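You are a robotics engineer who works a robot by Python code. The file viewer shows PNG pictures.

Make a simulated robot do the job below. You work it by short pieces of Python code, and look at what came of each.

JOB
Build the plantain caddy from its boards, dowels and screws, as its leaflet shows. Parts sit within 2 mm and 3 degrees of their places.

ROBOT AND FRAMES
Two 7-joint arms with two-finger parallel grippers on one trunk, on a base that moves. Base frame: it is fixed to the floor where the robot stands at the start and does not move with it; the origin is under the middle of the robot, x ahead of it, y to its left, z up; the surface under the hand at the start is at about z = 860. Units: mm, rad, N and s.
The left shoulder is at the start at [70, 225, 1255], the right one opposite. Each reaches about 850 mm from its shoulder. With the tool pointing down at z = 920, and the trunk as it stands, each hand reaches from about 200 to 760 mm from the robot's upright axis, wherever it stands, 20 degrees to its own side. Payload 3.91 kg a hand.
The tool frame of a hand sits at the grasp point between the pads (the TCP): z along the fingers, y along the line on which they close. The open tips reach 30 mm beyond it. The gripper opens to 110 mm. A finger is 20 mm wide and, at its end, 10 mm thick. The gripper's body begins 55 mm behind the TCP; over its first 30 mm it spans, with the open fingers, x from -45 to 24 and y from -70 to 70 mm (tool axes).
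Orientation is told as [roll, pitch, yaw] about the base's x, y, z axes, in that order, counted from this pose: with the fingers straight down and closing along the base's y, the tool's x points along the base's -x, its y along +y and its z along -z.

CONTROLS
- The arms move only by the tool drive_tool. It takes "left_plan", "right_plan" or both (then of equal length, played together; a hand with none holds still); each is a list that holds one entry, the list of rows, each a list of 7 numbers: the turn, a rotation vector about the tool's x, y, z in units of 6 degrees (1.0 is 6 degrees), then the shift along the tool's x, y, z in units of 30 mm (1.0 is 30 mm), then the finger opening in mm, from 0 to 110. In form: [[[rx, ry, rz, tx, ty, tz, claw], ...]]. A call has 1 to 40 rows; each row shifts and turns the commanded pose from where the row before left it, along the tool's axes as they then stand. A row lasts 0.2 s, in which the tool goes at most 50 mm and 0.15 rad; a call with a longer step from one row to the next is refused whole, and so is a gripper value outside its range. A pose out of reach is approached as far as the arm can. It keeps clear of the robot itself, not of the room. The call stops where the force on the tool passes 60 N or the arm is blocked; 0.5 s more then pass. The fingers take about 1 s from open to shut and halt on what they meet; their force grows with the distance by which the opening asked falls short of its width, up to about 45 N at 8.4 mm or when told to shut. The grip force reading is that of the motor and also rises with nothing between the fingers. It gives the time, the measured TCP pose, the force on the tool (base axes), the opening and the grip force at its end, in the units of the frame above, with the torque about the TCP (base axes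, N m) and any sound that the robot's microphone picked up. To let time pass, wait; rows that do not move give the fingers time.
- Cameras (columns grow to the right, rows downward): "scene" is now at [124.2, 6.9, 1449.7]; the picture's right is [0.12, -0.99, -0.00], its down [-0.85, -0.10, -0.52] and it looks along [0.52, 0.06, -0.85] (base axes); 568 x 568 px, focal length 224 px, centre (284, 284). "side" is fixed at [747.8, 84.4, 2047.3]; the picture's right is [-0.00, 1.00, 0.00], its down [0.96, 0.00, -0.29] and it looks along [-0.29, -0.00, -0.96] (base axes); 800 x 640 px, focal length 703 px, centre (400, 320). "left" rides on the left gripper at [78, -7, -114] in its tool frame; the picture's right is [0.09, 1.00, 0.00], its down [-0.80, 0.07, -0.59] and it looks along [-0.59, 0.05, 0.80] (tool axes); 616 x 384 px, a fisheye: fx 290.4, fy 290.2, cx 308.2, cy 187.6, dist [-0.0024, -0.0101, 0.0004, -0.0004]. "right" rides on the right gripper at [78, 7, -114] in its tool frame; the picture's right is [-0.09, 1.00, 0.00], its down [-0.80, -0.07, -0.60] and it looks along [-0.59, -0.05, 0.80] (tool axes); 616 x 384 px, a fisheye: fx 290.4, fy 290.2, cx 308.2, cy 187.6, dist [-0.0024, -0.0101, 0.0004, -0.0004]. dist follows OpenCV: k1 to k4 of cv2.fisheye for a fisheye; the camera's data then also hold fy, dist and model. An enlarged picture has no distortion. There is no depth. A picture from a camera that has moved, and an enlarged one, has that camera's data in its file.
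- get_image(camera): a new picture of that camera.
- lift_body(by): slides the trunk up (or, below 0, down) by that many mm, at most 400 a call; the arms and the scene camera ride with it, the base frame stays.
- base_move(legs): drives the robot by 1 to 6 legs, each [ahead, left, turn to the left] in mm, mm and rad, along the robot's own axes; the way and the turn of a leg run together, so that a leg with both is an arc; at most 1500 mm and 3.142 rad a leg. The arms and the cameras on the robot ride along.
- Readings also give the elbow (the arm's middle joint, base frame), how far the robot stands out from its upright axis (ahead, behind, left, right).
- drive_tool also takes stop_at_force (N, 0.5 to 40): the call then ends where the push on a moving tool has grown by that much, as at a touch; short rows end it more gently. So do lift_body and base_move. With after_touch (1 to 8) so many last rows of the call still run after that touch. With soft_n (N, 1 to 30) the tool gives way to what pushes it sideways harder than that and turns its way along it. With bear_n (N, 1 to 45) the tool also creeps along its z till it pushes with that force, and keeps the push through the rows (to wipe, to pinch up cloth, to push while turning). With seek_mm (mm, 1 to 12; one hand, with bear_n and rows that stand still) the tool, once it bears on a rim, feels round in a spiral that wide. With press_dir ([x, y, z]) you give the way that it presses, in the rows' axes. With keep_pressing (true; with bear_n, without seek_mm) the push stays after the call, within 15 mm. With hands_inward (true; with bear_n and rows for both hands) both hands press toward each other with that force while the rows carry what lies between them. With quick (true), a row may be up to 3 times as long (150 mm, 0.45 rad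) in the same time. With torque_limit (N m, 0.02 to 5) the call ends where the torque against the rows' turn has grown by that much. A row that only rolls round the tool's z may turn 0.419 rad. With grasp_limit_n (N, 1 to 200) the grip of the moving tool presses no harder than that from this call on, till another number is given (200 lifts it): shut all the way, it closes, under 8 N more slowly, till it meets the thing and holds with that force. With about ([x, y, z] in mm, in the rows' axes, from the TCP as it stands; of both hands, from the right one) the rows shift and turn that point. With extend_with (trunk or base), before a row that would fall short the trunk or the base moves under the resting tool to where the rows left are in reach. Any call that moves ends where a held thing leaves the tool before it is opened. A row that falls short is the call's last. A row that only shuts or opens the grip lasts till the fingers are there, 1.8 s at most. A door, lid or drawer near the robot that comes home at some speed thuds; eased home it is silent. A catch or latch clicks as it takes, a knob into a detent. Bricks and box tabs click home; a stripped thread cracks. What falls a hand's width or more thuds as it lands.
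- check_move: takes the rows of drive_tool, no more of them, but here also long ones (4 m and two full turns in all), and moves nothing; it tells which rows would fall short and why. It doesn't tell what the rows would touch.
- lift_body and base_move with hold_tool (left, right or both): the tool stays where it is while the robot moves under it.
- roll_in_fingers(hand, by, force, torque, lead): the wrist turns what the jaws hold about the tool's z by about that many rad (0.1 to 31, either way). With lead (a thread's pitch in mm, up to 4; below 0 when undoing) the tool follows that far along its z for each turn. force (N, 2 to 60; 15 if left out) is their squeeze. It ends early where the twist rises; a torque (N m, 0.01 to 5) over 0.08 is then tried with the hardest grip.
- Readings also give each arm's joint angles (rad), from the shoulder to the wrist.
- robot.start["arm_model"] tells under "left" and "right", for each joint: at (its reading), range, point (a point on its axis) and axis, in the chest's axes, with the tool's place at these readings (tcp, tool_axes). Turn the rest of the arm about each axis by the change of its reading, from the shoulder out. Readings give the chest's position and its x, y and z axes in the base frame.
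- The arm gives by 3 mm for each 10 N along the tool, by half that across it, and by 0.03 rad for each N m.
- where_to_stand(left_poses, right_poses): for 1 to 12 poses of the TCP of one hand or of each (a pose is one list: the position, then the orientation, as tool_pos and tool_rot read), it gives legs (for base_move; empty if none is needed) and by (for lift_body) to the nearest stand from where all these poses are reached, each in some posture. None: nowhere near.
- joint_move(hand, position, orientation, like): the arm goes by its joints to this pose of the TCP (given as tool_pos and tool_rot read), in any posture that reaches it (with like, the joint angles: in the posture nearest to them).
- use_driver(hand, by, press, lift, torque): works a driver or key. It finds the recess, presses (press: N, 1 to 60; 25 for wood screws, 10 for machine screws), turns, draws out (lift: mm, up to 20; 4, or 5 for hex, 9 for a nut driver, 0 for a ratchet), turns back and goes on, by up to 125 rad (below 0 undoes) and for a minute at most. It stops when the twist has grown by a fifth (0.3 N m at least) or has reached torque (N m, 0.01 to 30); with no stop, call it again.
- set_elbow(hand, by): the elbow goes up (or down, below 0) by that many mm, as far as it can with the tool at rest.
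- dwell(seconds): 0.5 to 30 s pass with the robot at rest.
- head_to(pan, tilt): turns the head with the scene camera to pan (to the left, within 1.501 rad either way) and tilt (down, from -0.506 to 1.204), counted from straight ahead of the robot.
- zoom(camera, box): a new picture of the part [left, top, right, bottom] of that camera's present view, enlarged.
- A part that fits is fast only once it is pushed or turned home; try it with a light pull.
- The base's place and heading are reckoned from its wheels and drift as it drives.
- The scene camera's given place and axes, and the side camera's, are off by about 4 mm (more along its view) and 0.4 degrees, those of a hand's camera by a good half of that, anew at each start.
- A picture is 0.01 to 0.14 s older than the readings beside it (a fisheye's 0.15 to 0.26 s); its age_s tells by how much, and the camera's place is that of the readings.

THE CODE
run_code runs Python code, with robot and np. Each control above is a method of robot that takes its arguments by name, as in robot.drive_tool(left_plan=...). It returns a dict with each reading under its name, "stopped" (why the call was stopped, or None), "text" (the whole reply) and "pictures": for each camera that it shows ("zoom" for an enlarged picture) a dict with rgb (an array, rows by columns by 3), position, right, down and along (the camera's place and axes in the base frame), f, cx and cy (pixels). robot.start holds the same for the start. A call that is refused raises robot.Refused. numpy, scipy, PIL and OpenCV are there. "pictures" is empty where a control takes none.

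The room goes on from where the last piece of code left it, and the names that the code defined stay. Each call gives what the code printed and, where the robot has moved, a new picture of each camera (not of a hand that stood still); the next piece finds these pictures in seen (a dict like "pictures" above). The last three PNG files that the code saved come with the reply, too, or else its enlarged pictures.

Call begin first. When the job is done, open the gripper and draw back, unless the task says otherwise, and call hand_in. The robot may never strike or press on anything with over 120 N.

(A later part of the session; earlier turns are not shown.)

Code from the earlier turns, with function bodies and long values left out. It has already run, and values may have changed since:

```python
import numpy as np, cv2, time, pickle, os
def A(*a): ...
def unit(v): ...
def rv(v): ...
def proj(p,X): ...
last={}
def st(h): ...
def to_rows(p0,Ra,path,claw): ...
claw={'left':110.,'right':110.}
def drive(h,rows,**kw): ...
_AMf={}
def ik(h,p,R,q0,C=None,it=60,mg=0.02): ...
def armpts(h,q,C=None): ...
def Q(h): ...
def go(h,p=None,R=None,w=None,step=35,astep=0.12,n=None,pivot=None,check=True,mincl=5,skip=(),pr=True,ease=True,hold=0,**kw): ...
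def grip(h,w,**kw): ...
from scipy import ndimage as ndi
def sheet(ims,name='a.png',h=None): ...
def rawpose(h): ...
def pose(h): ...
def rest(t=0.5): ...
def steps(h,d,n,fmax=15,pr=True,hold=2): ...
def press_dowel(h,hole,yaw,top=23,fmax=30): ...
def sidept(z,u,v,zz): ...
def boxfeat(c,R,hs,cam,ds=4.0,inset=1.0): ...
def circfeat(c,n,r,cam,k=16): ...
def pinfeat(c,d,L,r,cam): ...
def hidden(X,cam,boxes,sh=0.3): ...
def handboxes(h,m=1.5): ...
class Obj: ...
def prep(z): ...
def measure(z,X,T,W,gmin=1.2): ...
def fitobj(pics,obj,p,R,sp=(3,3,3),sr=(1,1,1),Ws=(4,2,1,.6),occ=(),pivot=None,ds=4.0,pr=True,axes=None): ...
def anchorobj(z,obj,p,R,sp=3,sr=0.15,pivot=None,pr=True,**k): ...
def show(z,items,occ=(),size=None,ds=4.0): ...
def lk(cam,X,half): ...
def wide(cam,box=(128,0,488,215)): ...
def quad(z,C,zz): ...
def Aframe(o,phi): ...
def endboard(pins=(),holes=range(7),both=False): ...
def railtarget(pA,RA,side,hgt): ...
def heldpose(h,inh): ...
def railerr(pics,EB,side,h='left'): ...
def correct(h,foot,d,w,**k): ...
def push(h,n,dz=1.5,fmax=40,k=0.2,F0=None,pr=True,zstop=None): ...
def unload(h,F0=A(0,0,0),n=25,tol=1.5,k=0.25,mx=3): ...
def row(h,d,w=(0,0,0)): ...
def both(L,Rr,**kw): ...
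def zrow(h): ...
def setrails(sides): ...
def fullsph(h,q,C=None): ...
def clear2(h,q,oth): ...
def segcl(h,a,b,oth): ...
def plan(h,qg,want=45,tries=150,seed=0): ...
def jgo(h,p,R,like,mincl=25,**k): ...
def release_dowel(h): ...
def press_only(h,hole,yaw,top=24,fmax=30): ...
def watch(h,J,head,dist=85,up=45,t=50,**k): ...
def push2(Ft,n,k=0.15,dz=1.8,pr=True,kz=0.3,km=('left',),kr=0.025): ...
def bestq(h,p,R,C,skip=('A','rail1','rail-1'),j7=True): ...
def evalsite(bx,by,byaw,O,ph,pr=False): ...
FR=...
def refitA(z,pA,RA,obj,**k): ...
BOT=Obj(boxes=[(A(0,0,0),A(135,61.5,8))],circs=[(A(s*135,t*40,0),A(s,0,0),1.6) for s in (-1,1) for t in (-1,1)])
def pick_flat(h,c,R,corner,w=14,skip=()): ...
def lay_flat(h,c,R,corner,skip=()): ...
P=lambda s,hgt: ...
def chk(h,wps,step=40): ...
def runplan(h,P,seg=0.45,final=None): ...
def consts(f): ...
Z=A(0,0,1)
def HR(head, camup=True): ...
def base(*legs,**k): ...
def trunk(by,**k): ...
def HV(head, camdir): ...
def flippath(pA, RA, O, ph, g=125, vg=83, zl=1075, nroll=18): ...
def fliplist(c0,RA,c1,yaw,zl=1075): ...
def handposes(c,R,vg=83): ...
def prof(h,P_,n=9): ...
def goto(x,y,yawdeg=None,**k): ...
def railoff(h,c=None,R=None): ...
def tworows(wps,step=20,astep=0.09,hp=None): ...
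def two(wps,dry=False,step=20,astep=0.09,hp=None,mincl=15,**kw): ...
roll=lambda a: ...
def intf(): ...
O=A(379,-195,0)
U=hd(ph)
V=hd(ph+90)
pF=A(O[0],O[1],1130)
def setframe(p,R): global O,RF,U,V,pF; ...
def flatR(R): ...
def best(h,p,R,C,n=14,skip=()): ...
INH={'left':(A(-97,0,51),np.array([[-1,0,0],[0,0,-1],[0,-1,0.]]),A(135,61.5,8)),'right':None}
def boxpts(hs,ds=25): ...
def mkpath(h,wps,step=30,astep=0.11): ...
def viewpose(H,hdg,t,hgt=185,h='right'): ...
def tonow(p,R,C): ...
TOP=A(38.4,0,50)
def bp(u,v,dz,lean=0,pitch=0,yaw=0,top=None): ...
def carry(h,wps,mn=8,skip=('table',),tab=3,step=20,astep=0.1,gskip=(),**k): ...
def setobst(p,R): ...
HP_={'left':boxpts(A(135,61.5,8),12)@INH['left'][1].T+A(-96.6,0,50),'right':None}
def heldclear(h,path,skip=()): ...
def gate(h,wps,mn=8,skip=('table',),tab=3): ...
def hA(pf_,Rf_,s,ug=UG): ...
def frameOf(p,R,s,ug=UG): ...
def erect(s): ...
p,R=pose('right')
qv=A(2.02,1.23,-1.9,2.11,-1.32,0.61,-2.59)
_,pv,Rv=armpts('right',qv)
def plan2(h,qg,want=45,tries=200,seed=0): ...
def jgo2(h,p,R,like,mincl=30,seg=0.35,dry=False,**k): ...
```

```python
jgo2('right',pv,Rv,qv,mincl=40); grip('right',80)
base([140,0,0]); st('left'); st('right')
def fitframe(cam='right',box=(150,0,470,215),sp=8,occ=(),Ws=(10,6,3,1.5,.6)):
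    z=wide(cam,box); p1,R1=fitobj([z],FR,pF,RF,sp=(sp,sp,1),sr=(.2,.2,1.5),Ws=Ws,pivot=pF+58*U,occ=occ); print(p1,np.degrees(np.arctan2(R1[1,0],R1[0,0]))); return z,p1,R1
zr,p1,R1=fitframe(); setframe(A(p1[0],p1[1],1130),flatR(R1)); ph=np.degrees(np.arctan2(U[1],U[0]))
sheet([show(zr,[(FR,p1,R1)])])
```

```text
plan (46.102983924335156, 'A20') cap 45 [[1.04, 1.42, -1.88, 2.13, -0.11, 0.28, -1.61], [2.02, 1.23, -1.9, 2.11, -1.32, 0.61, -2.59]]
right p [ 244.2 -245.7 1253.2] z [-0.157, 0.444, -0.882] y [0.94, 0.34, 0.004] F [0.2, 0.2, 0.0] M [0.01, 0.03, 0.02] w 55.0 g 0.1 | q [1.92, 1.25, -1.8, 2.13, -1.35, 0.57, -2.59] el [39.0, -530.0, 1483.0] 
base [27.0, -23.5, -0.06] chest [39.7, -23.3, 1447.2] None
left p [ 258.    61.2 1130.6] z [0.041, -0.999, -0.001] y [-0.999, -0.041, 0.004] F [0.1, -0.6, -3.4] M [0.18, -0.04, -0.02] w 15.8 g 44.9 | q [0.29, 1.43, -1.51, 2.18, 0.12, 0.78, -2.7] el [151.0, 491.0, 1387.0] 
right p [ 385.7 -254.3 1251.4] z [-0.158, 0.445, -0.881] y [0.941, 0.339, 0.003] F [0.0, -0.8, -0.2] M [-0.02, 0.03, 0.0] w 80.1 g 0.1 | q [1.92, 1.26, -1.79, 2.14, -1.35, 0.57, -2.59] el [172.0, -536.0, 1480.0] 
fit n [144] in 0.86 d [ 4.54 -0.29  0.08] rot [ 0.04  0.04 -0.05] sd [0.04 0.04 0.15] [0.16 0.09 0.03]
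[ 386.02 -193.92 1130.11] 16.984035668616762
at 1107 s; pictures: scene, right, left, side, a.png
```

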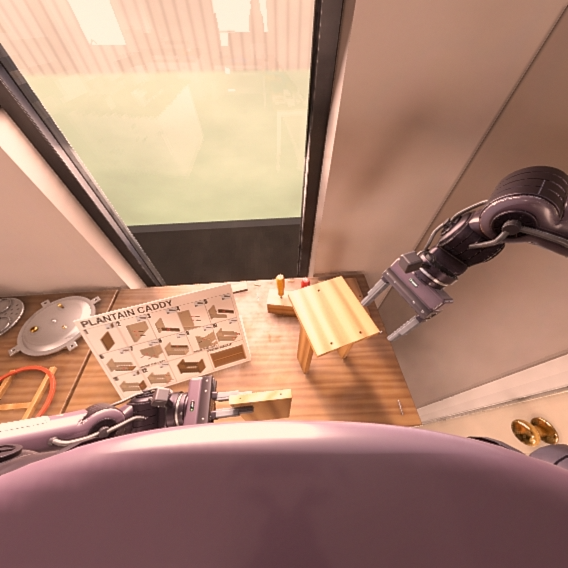

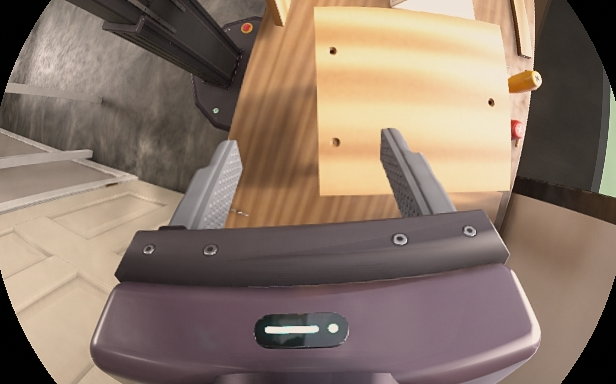

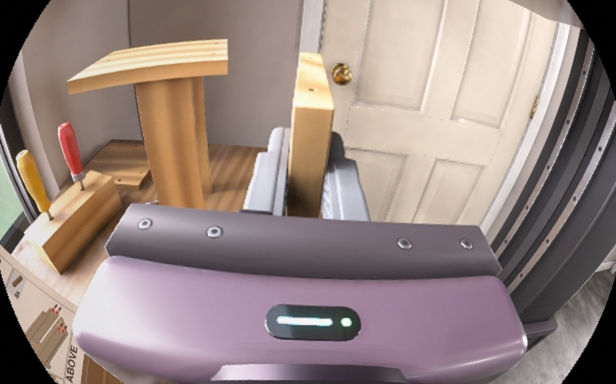

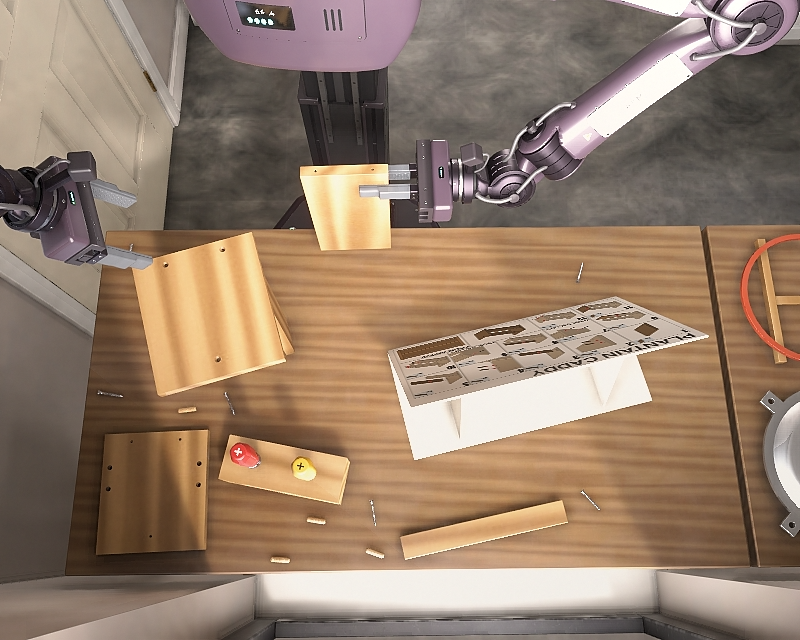

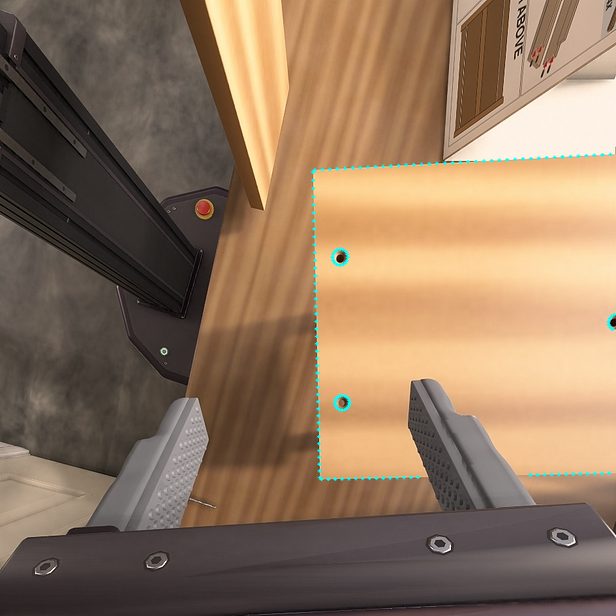

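```python
def handpts(w):
    B=[(A(0,s*(w/2+5.25),16),A(10,5.25,14)) for s in (-1,1)]+[(A(0,s*(w/2+7.25),-26),A(10,7.25,29)) for s in (-1,1)]+[(A(0,0,-92),A(27,72,37)),(A(-35,0,-85),A(12,22,25)),(A(80,0,-125),A(22,22,25))]
    return np.vstack([boxpts(hs,9)+c for c,hs in B])
BP_=boxpts(A(135,61.5,8),12)@INH['left'][1].T+A(-96.6,0,50); HP_['left']=np.vstack([BP_,handpts(16)])
carry('left',[(A(258,-110,1122),HV(-82,Z)),bp(-70,5,18),bp(-42,0,8)],mn=15,hold=1)
go('left',*bp(-42,0,3),step=3,hold=2)
for i in range(8):
    steps('left',[0,0,-1.0],1,fmax=99)
    if last['left_force'][2]>-1.5: break
rest(0.6); st('left')
def fitboth(z,sp=2):
    pf,Rf_=pose('left'); pB_,RB_=pf+Rf_@A(-96.6,0,50),Rf_@INH['left'][1]
    p1,R1=fitobj([z],FR,pF,RF,sp=(sp,sp,1),sr=(.2,.2,.5),Ws=(3,1.5,.6),pivot=pF,occ=BOT.wboxes(pB_,RB_),ds=2); p2,R2=fitobj([z],BOT,pB_,RB_,sp=(3,3,1),sr=(.5,.5,1),Ws=(3,1.5,.6),pivot=pf+Rf_@TOP,occ=FR.wboxes(p1,R1),ds=2)
    M=np.array([unit(R1[:,0]),-R1[:,1],-R1[:,2]]).T; t=M.T@(p2-135*R2[:,0]-p1); f=M.T@(p2+135*R2[:,0]-p1); ax=M.T@R2[:,1]
    print('top (u,v,z)',t,'foot',f,'yaw %.2f'%np.degrees(np.arctan(-ax[0]/ax[1]))); return t,f,show(z,[(FR,p1,R1),(BOT,p2,R2)],ds=3)
zr=wide('right',(200,0,420,200)); t,f,im=fitboth(zr); sheet([im])
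```

```text
gate ([(20, 'A'), (24, 'rail-1'), (40, 'chest')], 868)
left p [ 331.5 -158.7 1101. ] z [0.297, -0.955, 0.002] y [-0.955, -0.297, 0.001] F [0.1, 0.3, -4.3] M [0.2, 0.08, 0.05] w 15.8 g 44.9 | q [0.27, 0.66, -1.42, 1.93, 0.22, 0.18, -2.73] el [194.0, 362.0, 1198.0] 
left p [ 331.  -158.5 1092.8] z [0.295, -0.956, 0.001] y [-0.956, -0.295, 0.001] F [0.6, 0.2, -4.5] M [0.2, 0.07, -0.02] w 15.8 g 44.7 | q [0.27, 0.65, -1.42, 1.91, 0.23, 0.19, -2.73] el [193.0, 362.0, 1201.0] 
0 [ 331.8 -156.6 1092.7] [-0.4 -0.5 -4. ] [0.16, 0.08, 0.01] 15.8
0 [ 331.2 -158.2 1092.4] [ 0.2  0.3 -3.8] [0.15, 0.09, 0.01] 15.8
0 [ 330.3 -156.1 1091.4] [-1.   0.3 -4. ] [0.16, 0.06, -0.02] 15.8
0 [ 330.3 -155.8 1090.9] [-0.2  0.9 -0.5] [0.08, -0.02, -0.03] 15.8
left p [ 331.1 -157.2 1090.4] z [0.296, -0.955, 0.008] y [-0.955, -0.296, 0.001] F [-0.9, 1.5, -0.1] M [0.01, -0.01, 0.01] w 15.8 g 45.1 | q [0.27, 0.65, -1.42, 1.89, 0.23, 0.21, -2.73] el [192.0, 356.0, 1198.0] 
fit n [83] in 0.90 d [2.38 2.97 0.28] rot [-0.03  0.08 -0.  ] sd [0.14 0.06 0.18] [0.19 0.15 0.08]
fit n [379] in 0.89 d [-0.76  1.46 -0.07] rot [ 0.38  0.21 -0.13] sd [0.03 0.05 0.19] [0.02 0.01 0.03]
top (u,v,z) [-45.01   0.93  -1.23] foot [ -45.26    0.91 -271.23] yaw 0.10
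at 1118 s; pictures: scene, left, side, a.png
```

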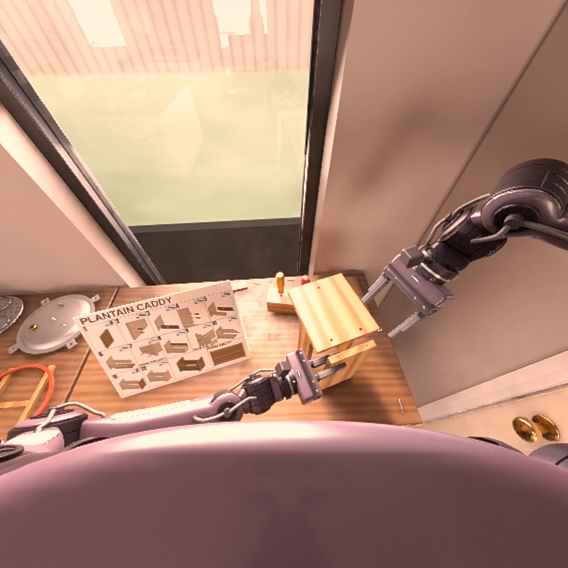

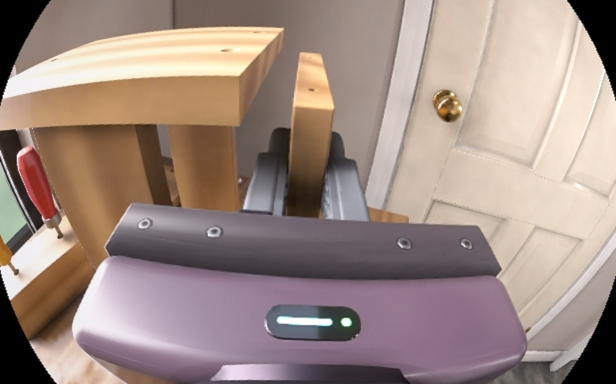

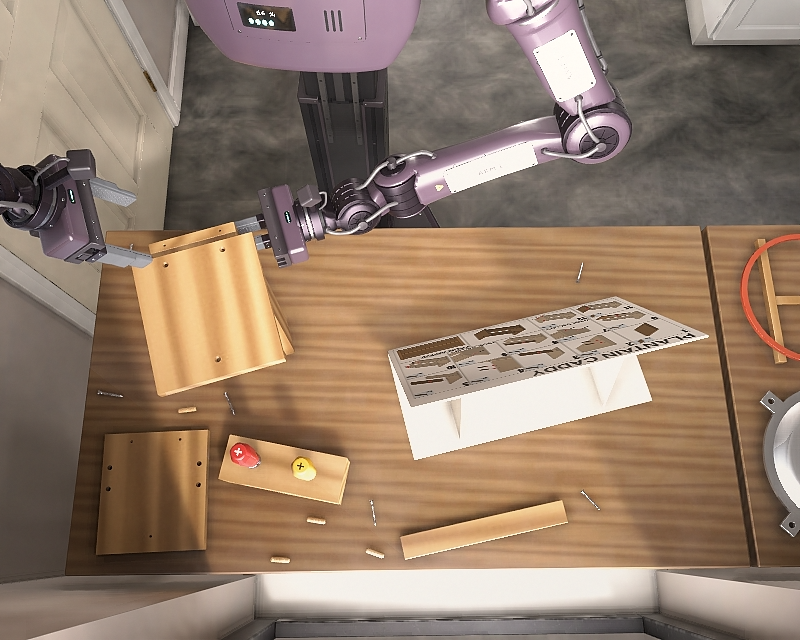

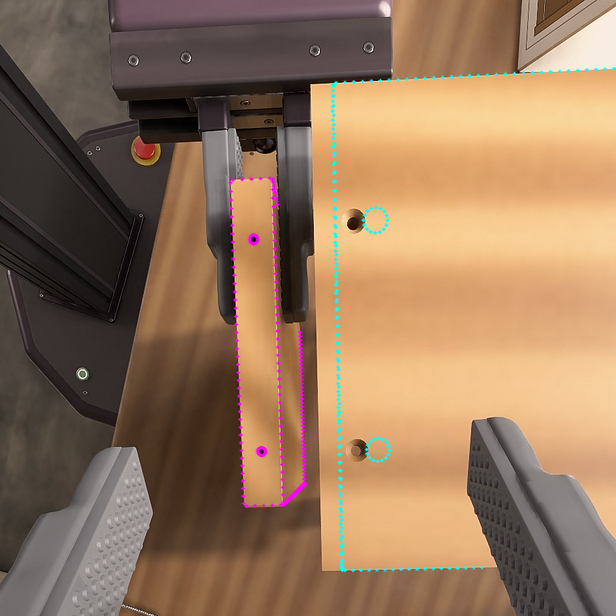

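```python
setframe(pF-5*U,RF); zr=wide('right',(200,0,420,200)); t,f,im=fitboth(zr)
pf,Rf_=pose('left'); ob=BOT.wboxes(pf+Rf_@A(-96.6,0,50),Rf_@INH['left'][1])
p1,R1=fitobj([zr],FR,pF,RF,sp=(3,3,1),sr=(.2,.2,.5),Ws=(3,1.5,.6),pivot=pF,occ=ob,ds=2)
zl=wide('left',(130,10,400,200)); p3,R3=fitobj([zl],FR,p1,R1,sp=(3,3,1.5),sr=(.4,.4,.5),Ws=(3,1.5,.6),pivot=pF,occ=ob,ds=2); print(p1,p3)
pf,Rf_=zl['fused']; print('top rel frame by left cam',R3.T@(pf+Rf_@TOP-p3))
sheet([im,show(zl,[(FR,p3,R3)],occ=ob)])
```

```text
fit n [196] in 0.96 d [-0.35  2.12  0.25] rot [0.01 0.12 0.02] sd [0.04 0.03 0.14] [0.14 0.11 0.03]
fit n [379] in 0.89 d [-0.77  1.48 -0.13] rot [ 0.38  0.21 -0.13] sd [0.03 0.05 0.19] [0.02 0.01 0.03]
top (u,v,z) [-37.16   0.99  -1.26] foot [ -37.28    0.68 -271.26] yaw 0.07
fit n [196] in 0.96 d [-0.35  2.12  0.25] rot [0.01 0.12 0.02] sd [0.04 0.03 0.14] [0.14 0.11 0.03]
fit n [489] in 0.91 d [-0.2   0.79 -0.25] rot [ 0.01 -0.24  0.05] sd [0.05 0.08 0.03] [0.01 0.02 0.02]
[ 380.89 -193.26 1130.25] [ 380.69 -192.47 1130.  ]
top rel frame by left cam [-37.1    1.57   0.88]
at 1118 s; pictures: a.png
```

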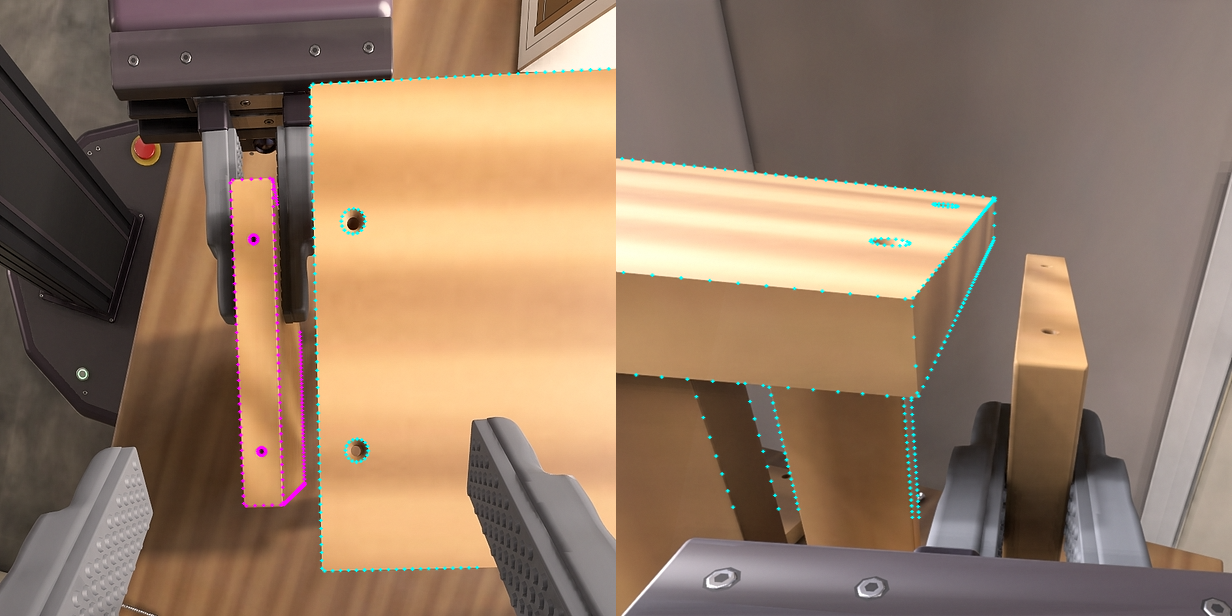

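```python
setframe(A(380.8,-193.0,1130),flatR(R1)); ph=np.degrees(np.arctan2(U[1],U[0])); TOP=A(39.4,0,48)
def bpl(u,v,th,c,pitch=0,yaw=0):
    t=np.radians(th); return bp(u,v,c+270*np.cos(t)+8*abs(np.sin(t))-270,lean=th,pitch=pitch,yaw=yaw)
BS=[A(-37.2,1.0,0,-0.6,0,0)]
def bmove(s,n,hold=2,**kw):
    s=np.array(s,float); s0=BS[0]; path=[bpl(*(s0+(s-s0)*t)) for t in np.linspace(0,1,n+1)[1:]]
    rows=to_rows(*bpl(*s0),path,claw['left'])+[zrow('left')]*hold
    t=robot.check_move(left_plan=[rows])['text']; assert 'fall short' not in t,t
    r=drive('left',rows,**kw); assert not r['stopped'],r['stopped']; BS[0]=s; st('left')
def lcheck():
    zl=wide('left',(130,10,400,200)); pf,Rf_=zl['fused']; ob=BOT.wboxes(pf+Rf_@A(-96.6,0,50),Rf_@INH['left'][1])
    p3,R3=fitobj([zl],FR,pF,RF,sp=(4,3,1.5),sr=(.6,.6,.5),Ws=(4,2,1,.6),pivot=pF,occ=ob,ds=2,pr=False); M=np.array([R3[:,0],-R3[:,1],-R3[:,2]]).T
    print('L: top',M.T@(pf+Rf_@TOP-p3),'foot',M.T@(pf+Rf_@(TOP-A(270,0,0))-p3),'frame moved',np.array([U,V,Z])@(p3-pF),'tilt %.2f'%np.degrees(-R3[2,0])); return show(zl,[(FR,p3,R3)],occ=ob),p3,R3
bmove([-37.2,0.5,0,3,-0.2,0],2); bmove([-37.2,0,14,2.2,-0.2,0],10)
im1,_,_=lcheck(); bmove([-27,0,14,2.2,-0.2,0],4); im2,_,_=lcheck(); sheet([im1,im2])
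```

```text
left p [ 331.1 -158.9 1093.5] z [0.296, -0.955, -0.0] y [-0.955, -0.296, 0.002] F [-0.5, -0.6, -4.2] M [0.18, 0.04, -0.03] w 15.8 g 44.7 | q [0.27, 0.65, -1.42, 1.91, 0.22, 0.19, -2.73] el [192.0, 356.0, 1198.0] 
left p [ 322.1 -161.9 1087.7] z [0.29, -0.957, 0.001] y [-0.929, -0.282, 0.239] F [0.7, 0.4, -4.0] M [0.18, -0.04, 0.02] w 15.8 g 44.8 | q [0.22, 0.64, -1.39, 1.89, 0.2, 0.21, -2.53] el [181.0, 355.0, 1194.0] 
L: top [-38.4   -1.08  -4.72] foot [-103.79   -1.35 -266.68] frame moved [ 0.31 -0.1   0.45] tilt -0.14
left p [ 331.1 -159.6 1087.7] z [0.291, -0.957, 0.001] y [-0.929, -0.283, 0.239] F [0.4, 0.0, -4.3] M [0.22, -0.03, 0.03] w 15.8 g 44.8 | q [0.24, 0.64, -1.38, 1.88, 0.19, 0.21, -2.51] el [185.0, 357.0, 1196.0] 
L: top [-28.32  -1.64  -4.37] foot [ -93.74   -1.98 -266.33] frame moved [ 0.08  0.63 -0.13] tilt -0.14
at 1122 s; pictures: scene, left, side, a.png
```

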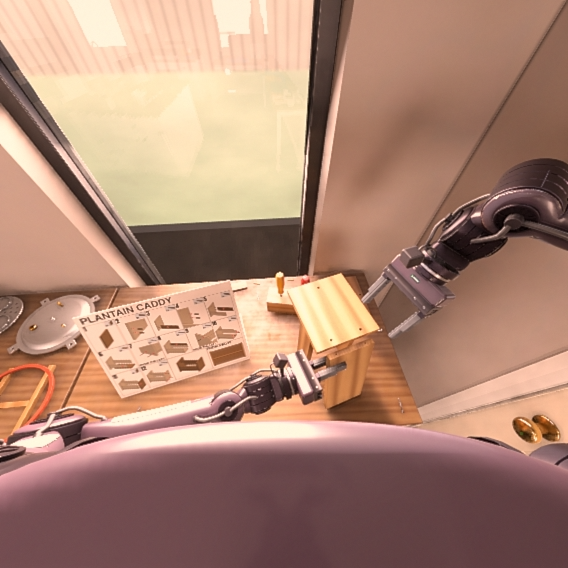

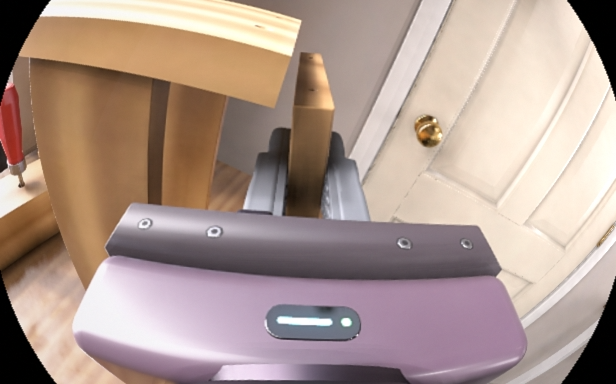

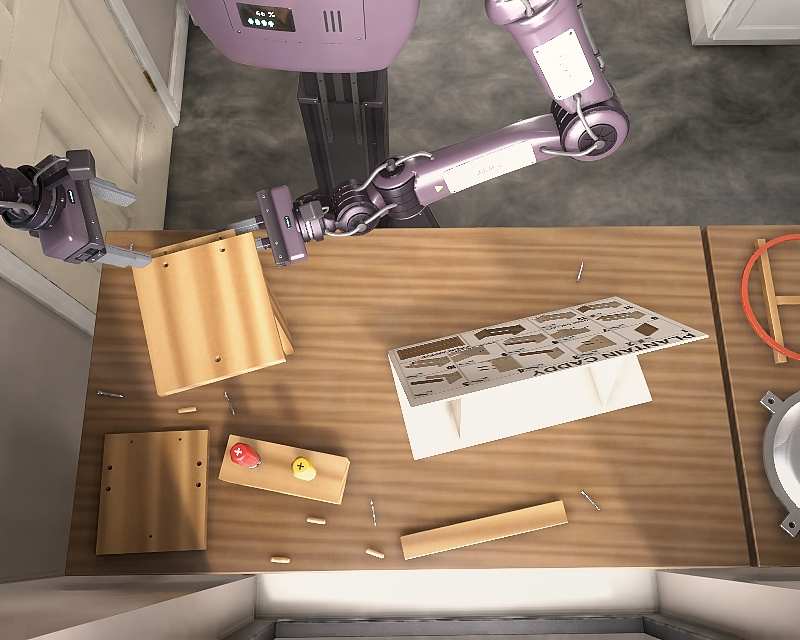

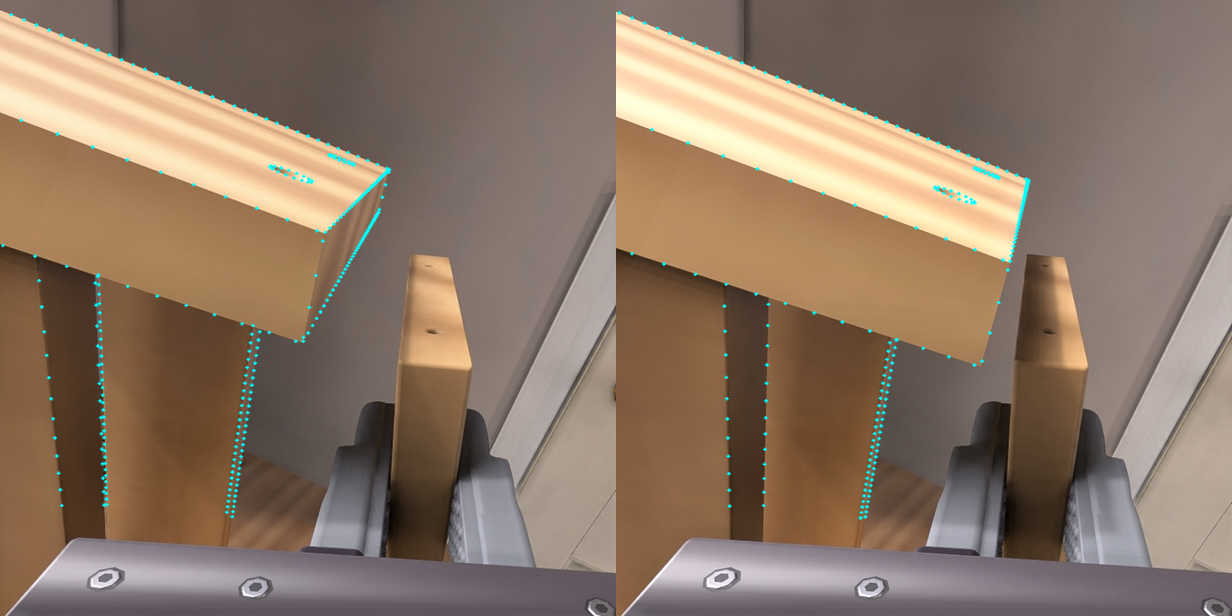

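```python
ims=[]
for s,n in (([-15,1.0,14,2.0,-0.2,0],5),([-2.5,1.2,14,2.0,-0.2,0],5),([-2,1.2,9.5,1.2,-0.2,0],6),([-1.5,1.2,6,0.6,-0.2,0],6)):
    bmove(s,n); im,p3,R3=lcheck(); ims.append(im)
    assert np.linalg.norm(p3-pF)<4 and abs(R3[2,0])<0.02
sheet(ims[1:])
```

```text
left p [ 343.1 -155.1 1086.8] z [0.289, -0.957, 0.001] y [-0.929, -0.281, 0.239] F [-0.9, -0.4, -4.4] M [0.2, -0.04, -0.04] w 15.8 g 44.8 | q [0.25, 0.65, -1.37, 1.87, 0.18, 0.22, -2.49] el [190.0, 359.0, 1196.0] 
L: top [-16.17  -0.46  -4.8 ] foot [ -81.45   -0.75 -266.79] frame moved [ 0.42  0.86 -0.3 ] tilt -0.11
left p [ 356.  -150.6 1086.3] z [0.29, -0.957, 0.001] y [-0.929, -0.282, 0.239] F [-0.9, -0.3, -3.8] M [0.2, -0.04, -0.04] w 15.8 g 44.5 | q [0.27, 0.65, -1.35, 1.86, 0.16, 0.24, -2.46] el [194.0, 361.0, 1198.0] 
L: top [-3.61 -0.2  -4.98] foot [ -68.8    -0.41 -266.99] frame moved [ 1.38  0.18 -0.8 ] tilt -0.10
left p [ 357.2 -149.2 1088.7] z [0.291, -0.957, -0.001] y [-0.943, -0.287, 0.171] F [-0.7, 0.6, -3.9] M [0.16, 0.01, 0.04] w 15.8 g 45.0 | q [0.29, 0.66, -1.36, 1.86, 0.17, 0.23, -2.52] el [201.0, 360.0, 1198.0] 
L: top [-3.13 -0.5  -2.15] foot [ -49.57   -0.28 -268.13] frame moved [ 0.81  0.71 -0.97] tilt -0.07
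left p [ 360.6 -147.3 1090.1] z [0.292, -0.956, 0.004] y [-0.95, -0.29, 0.112] F [-1.4, -0.3, -4.7] M [0.14, 0.04, -0.01] w 15.8 g 45.1 | q [0.3, 0.66, -1.37, 1.86, 0.17, 0.24, -2.57] el [200.0, 364.0, 1201.0] 
L: top [-2.16  0.06 -0.85] foot [ -33.03   -1.   -269.07] frame moved [0.82 0.9  0.59] tilt -0.15
at 1129 s; pictures: scene, left, side, a.png
```

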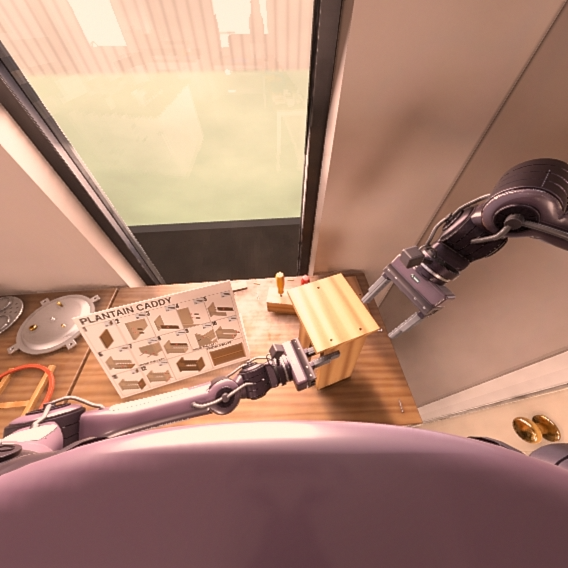

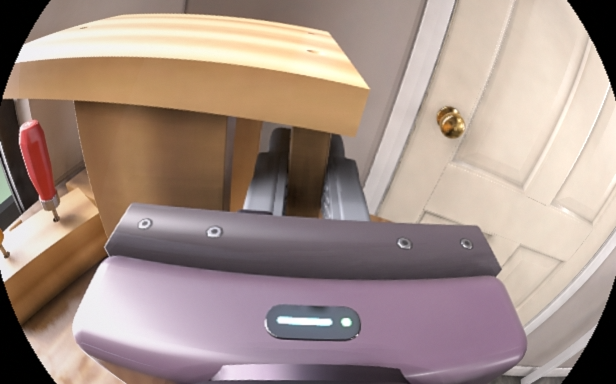

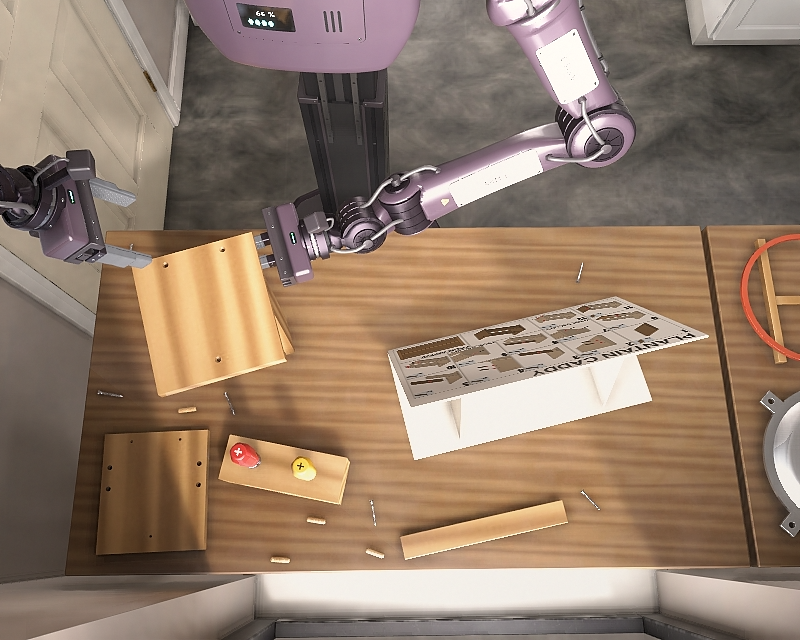

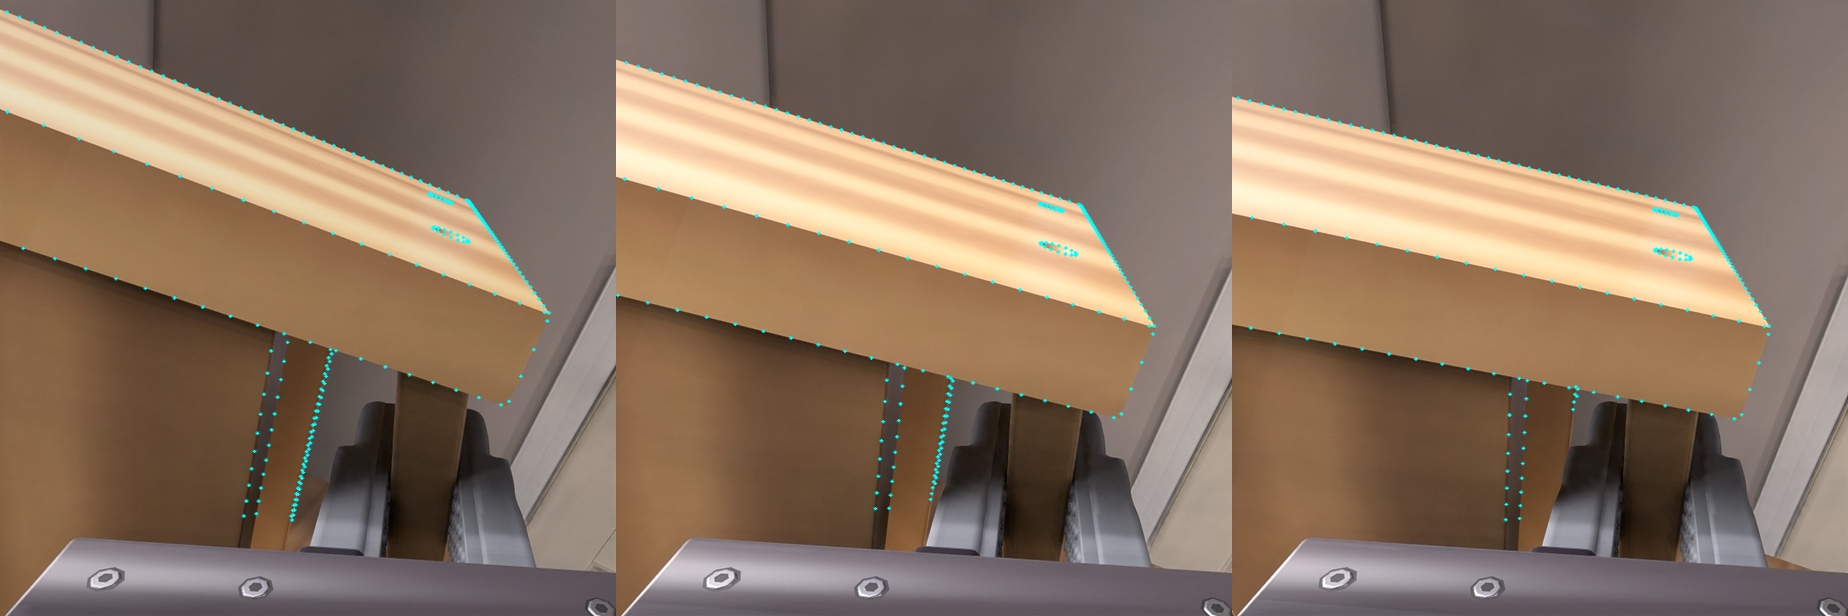

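```python
ims=[]
for s,n in (([-1.0,1.2,2.7,0.2,-0.2,0],6),([-0.7,1.2,-0.4,0.0,-0.2,0],6)):
    bmove(s,n); im,p3,R3=lcheck(); ims.append(im)
    assert np.linalg.norm(p3-pF)<5 and abs(R3[2,0])<0.02
def holeview(H,hgt=185,hdg=110,t=25,half=14):
    p,R=viewpose(H,hdg,t,hgt); go('right',p,R,hold=2,pr=False,mincl=12); rest(0.5); return lk('right',H,half)
H1=O-40*V+Z*1146; H2=O+40*V+Z*1146
za=holeview(H1,200); zb=holeview(H2,200); st('right')
sheet([ims[-1],za,zb])
```

```text
left p [ 363.5 -148.3 1091.1] z [0.291, -0.957, 0.005] y [-0.955, -0.291, 0.055] F [0.0, 0.1, -3.8] M [-0.16, 0.1, -0.1] w 15.8 g 44.5 | q [0.31, 0.66, -1.38, 1.86, 0.18, 0.24, -2.62] el [206.0, 359.0, 1202.0] 
L: top [-1.9   0.98 -0.31] foot [ -15.49   -0.06 -269.96] frame moved [-0.3  -0.68  0.44] tilt 0.24
left p [ 365.3 -148.  1090.2] z [0.289, -0.957, 0.004] y [-0.957, -0.289, -0.003] F [-1.0, 0.3, -3.0] M [-0.18, 0.15, -0.11] w 15.8 g 45.0 | q [0.33, 0.67, -1.4, 1.85, 0.19, 0.24, -2.66] el [206.0, 360.0, 1208.0] 
L: top [ 0.12  1.75 -0.03] foot [   1.      0.48 -270.02] frame moved [-1.56 -1.48 -0.71] tilt 0.05
right p [ 372.78 -178.11 1208.73] z [-0.145, 0.4, -0.905] y [0.94, 0.341, 0.0] F [-0.3, -0.6, 0.8] M [0.02, 0.0, -0.02] w 80.1 g 0.0 | q [1.79, 1.06, -1.78, 2.23, -1.18, 0.39, -2.32] el [232.0, -515.0, 1474.0]
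at 1136 s; pictures: scene, right, left, side, a.png
```

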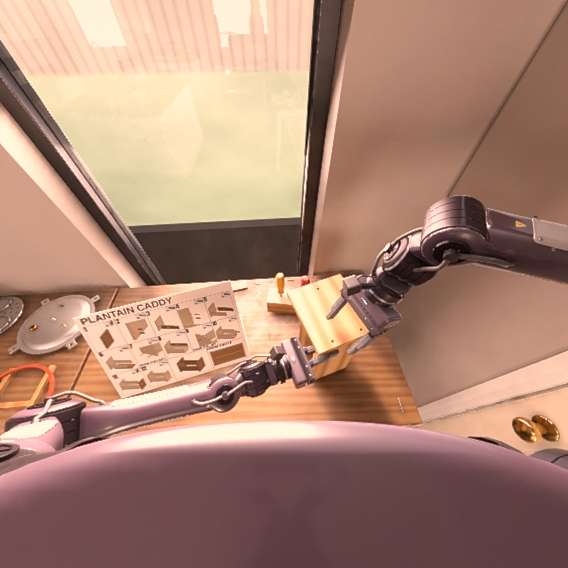

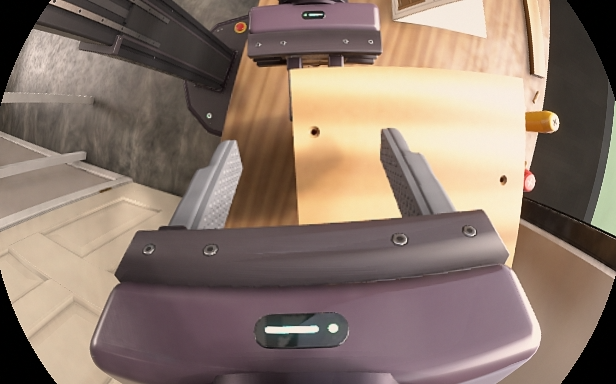

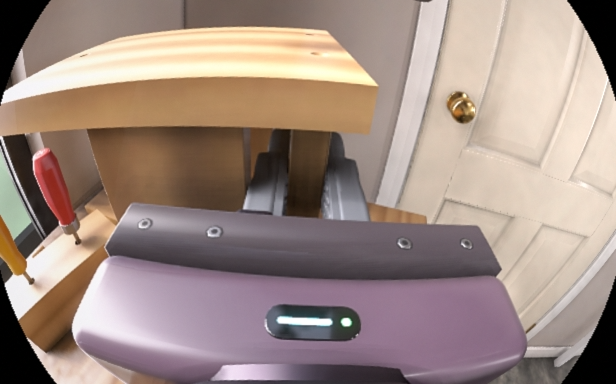

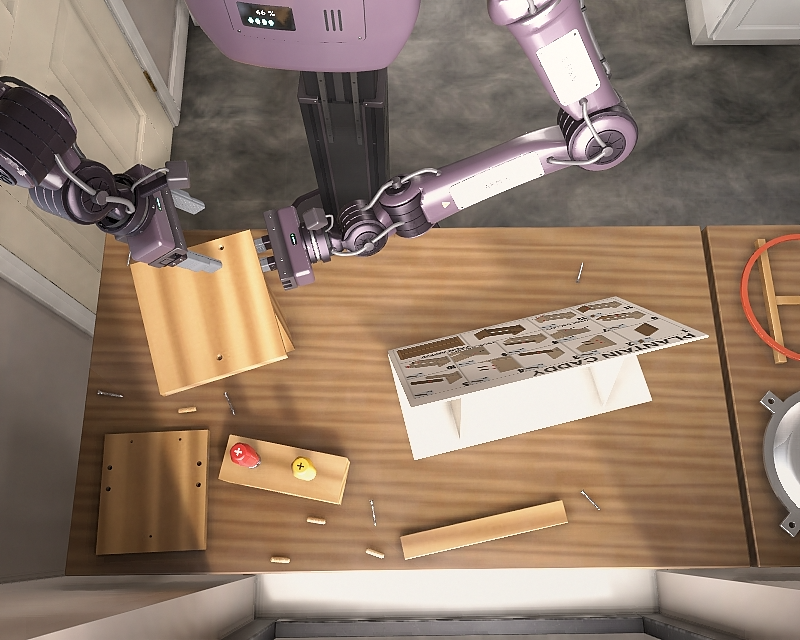

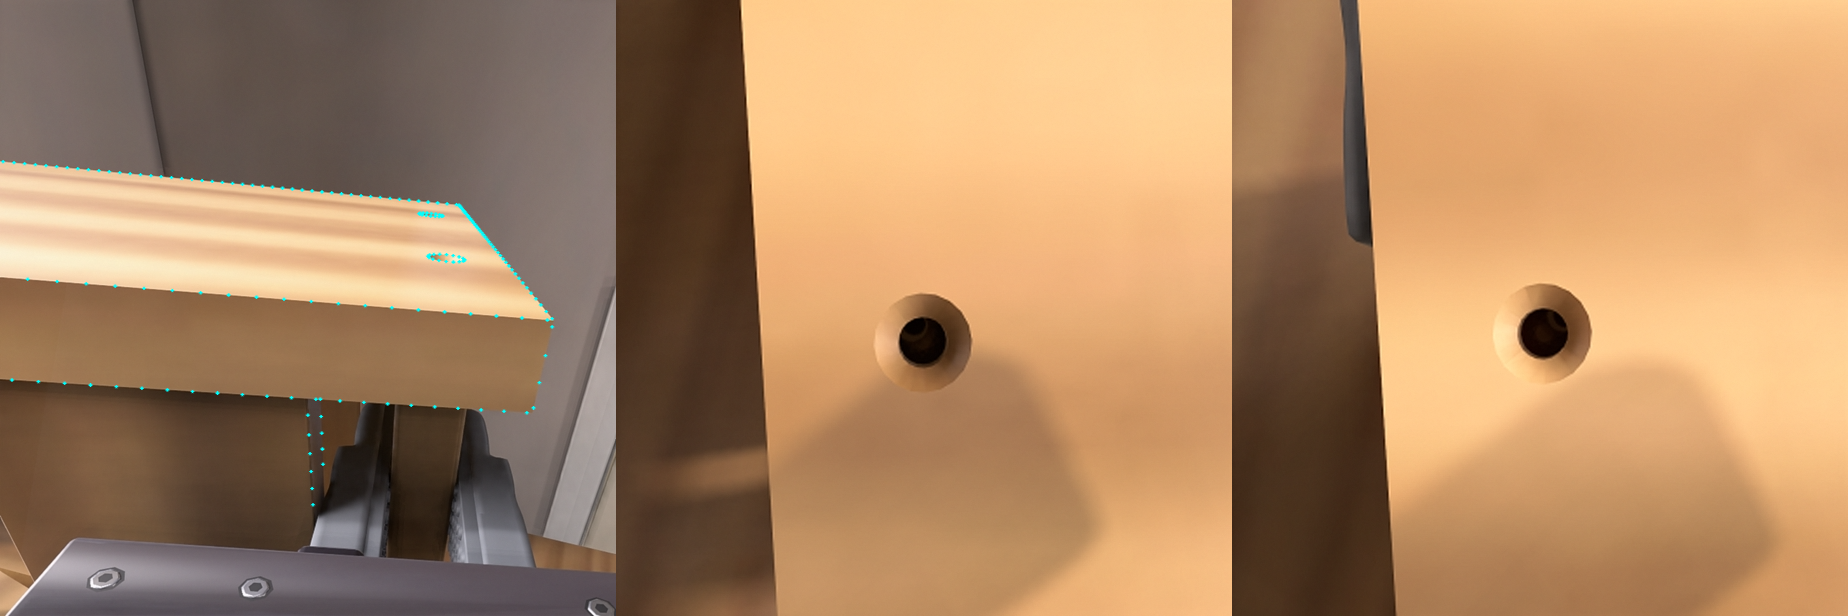

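```python
def rect(z,c,zz,half=6,n=360,e1=None,e2=None):
    e1=U if e1 is None else e1; e2=V if e2 is None else e2
    g=np.linspace(-half,half,n); X=A(c[0],c[1],zz)+g[None,:,None]*e1-g[:,None,None]*e2; Pp=proj(z,X.reshape(-1,3)).reshape(n,n,2)-0.5
    return cv2.remap(z['rgb'].astype(np.float32),Pp[...,0].astype(np.float32),Pp[...,1].astype(np.float32),cv2.INTER_CUBIC)
def findcsk(z,H,rng=4):
    im=rect(z,H,H[2],half=9,n=180).mean(2); m=im<0.3*np.median(im); lab,n=ndi.label(m); k=max(range(1,n+1),key=lambda i:(lab==i).sum()-1e4*(np.hypot(*(np.array(ndi.center_of_mass(lab==i))-90))>60))
    yy,xx=ndi.center_of_mass(ndi.binary_fill_holes(lab==k)); c=H+U*(xx-89.5)*18/179-V*(yy-89.5)*18/179
    cam=z['position']; c=cam+(c-cam)*(cam[2]-(H[2]-2.3))/(cam[2]-H[2]); return A(c[0],c[1],H[2])
def pilot(z,H,dep=16):
    c=findcsk(z,H); im=rect(z,c,H[2]-dep,half=4,n=400); g=im[...,0]*.7+im[...,1]*.3; o=np.clip(g/np.percentile(g[130:270,130:270],98),0,1)**0.8*255
    o=np.dstack([o]*3).astype(np.uint8).copy()
    for k in range(-3,4):
        for j in range(-3,4): cv2.circle(o,(200+50*k,200+50*j),2 if (k or j) else 4,(0,255,255),-1)
    return c,o
ca,ia=pilot(za,H1); cb,ib=pilot(zb,H2); print(ca,cb,np.degrees(np.arctan2(*(cb-ca)[1::-1]))-90); sheet([ia,ib],h=600)
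```

```text
[ 391.88 -233.35 1146.  ] [ 367.85 -156.46 1146.  ] 17.355969910655332
at 1136 s; pictures: a.png
```

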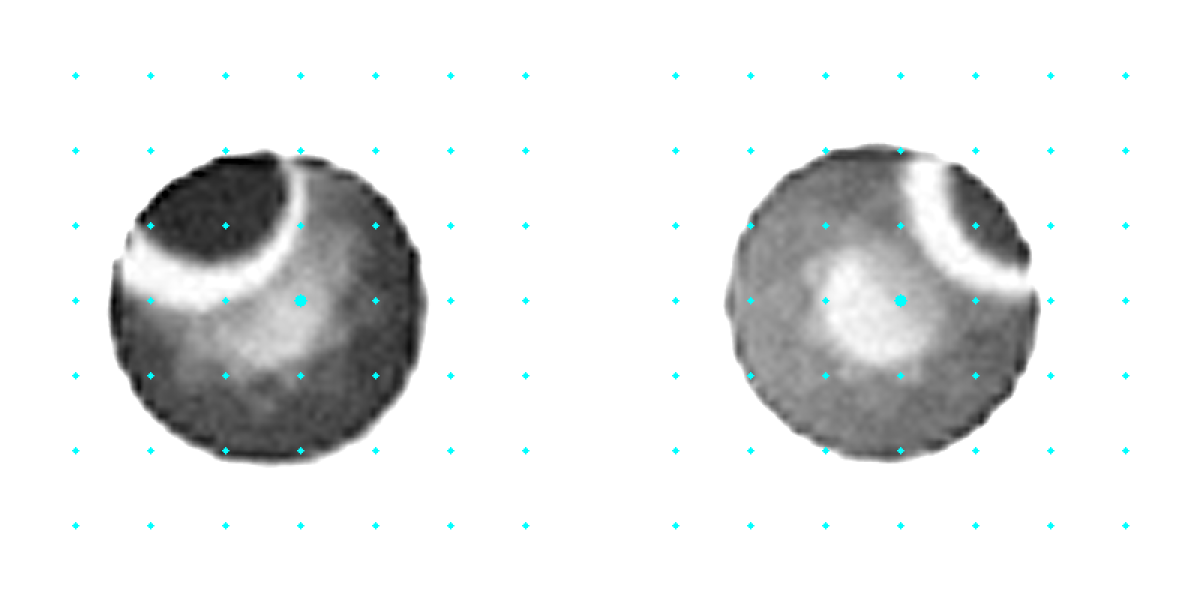

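```python
im,p3,R3=lcheck(); print(p3,np.degrees(np.arctan2(R3[1,0],R3[0,0])),'hand',np.degrees(np.arctan2(*pose('left')[1][1::-1,2]))+90)
zr=wide('right',(200,20,540,230)); p1,R1=fitobj([zr],FR,p3,R3,sp=(3,3,1),sr=(.3,.3,1.5),Ws=(4,2,1,.6),pivot=pF,ds=2); print(p1,np.degrees(np.arctan2(R1[1,0],R1[0,0])))
print(za['position'],zb['position']); sheet([im,show(zr,[(FR,p1,R1)])])
```

```text
L: top [ 0.5   1.56 -0.09] foot [   1.98    0.5  -270.08] frame moved [-0.5  -0.68 -0.64] tilt 0.10
[ 380.52 -193.8  1129.36] 18.48377509275556 hand 16.777822985009976
fit n [225] in 0.86 d [-0.21 -0.65  0.42] rot [ 0.11  0.06 -0.09] sd [0.05 0.08 0.4 ] [0.08 0.15 0.03]
[ 380.3  -194.44 1129.77] 18.389982404764684
[ 391.36 -230.32 1349.06] [ 370.93 -154.55 1346.22]
at 1136 s; pictures: a.png
```

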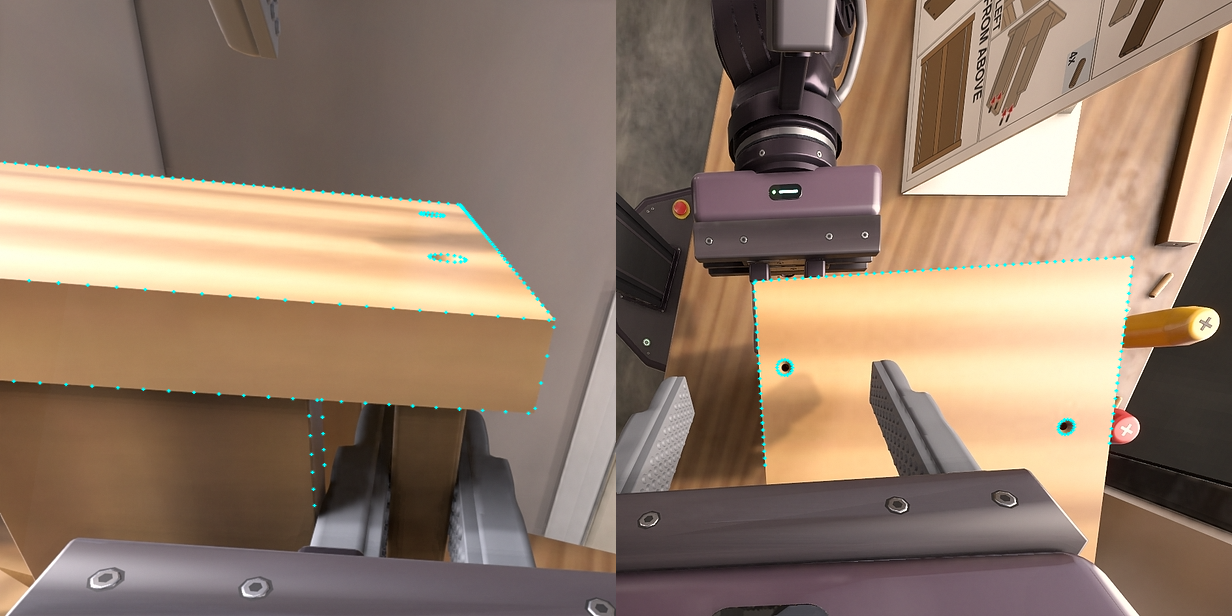

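```python
def badj(du=0,dv=0,dz=0,lean=0,pitch=0,yaw=0,n=3,top=None):
    p,R=rawpose('left'); T=p+R@(TOP if top is None else top); dR=rv(np.radians(yaw*Z+lean*V+pitch*U)); path=[]
    for t in np.linspace(0,1,n+1)[1:]:
        d=rv(t*np.radians(yaw*Z+lean*V+pitch*U)); path.append((T+t*(du*U+dv*V+dz*Z)+d@(p-T),d@R))
    drive('left',to_rows(p,R,path,claw['left'])+[zrow('left')]*3); st('left')
setframe(A(380.3,-194.3,1130),flatR(R1)); H1=O-40*V+Z*1146; H2=O+40*V+Z*1146
badj(du=-0.45,dv=-1.6,dz=-0.2,lean=0.25,pitch=-0.3,yaw=1.85)
im,p3,R3=lcheck(); print(np.degrees(np.arctan2(R3[1,0],R3[0,0])))
zb=holeview(H2,200); za=holeview(H1,200); ca,ia=pilot(za,H1); cb,ib=pilot(zb,H2); print(ca,cb); sheet([ia,ib],h=600)
```

```text
left p [ 364.1 -147.3 1090.1] z [0.324, -0.946, 0.006] y [-0.946, -0.324, -0.002] F [-0.8, 0.8, 2.7] M [-0.07, 0.05, -0.04] w 15.8 g 44.7 | q [0.31, 0.66, -1.4, 1.85, 0.23, 0.22, -2.67] el [202.0, 359.0, 1202.0] 
L: top [1.8  1.17 0.06] foot [   1.86   -0.73 -269.93] frame moved [-1.43  0.47 -1.14] tilt -0.08
18.643369969043814
[ 391.77 -233.92 1146.  ] [ 366.07 -157.95 1146.  ]
at 1141 s; pictures: scene, right, left, side, a.png
```

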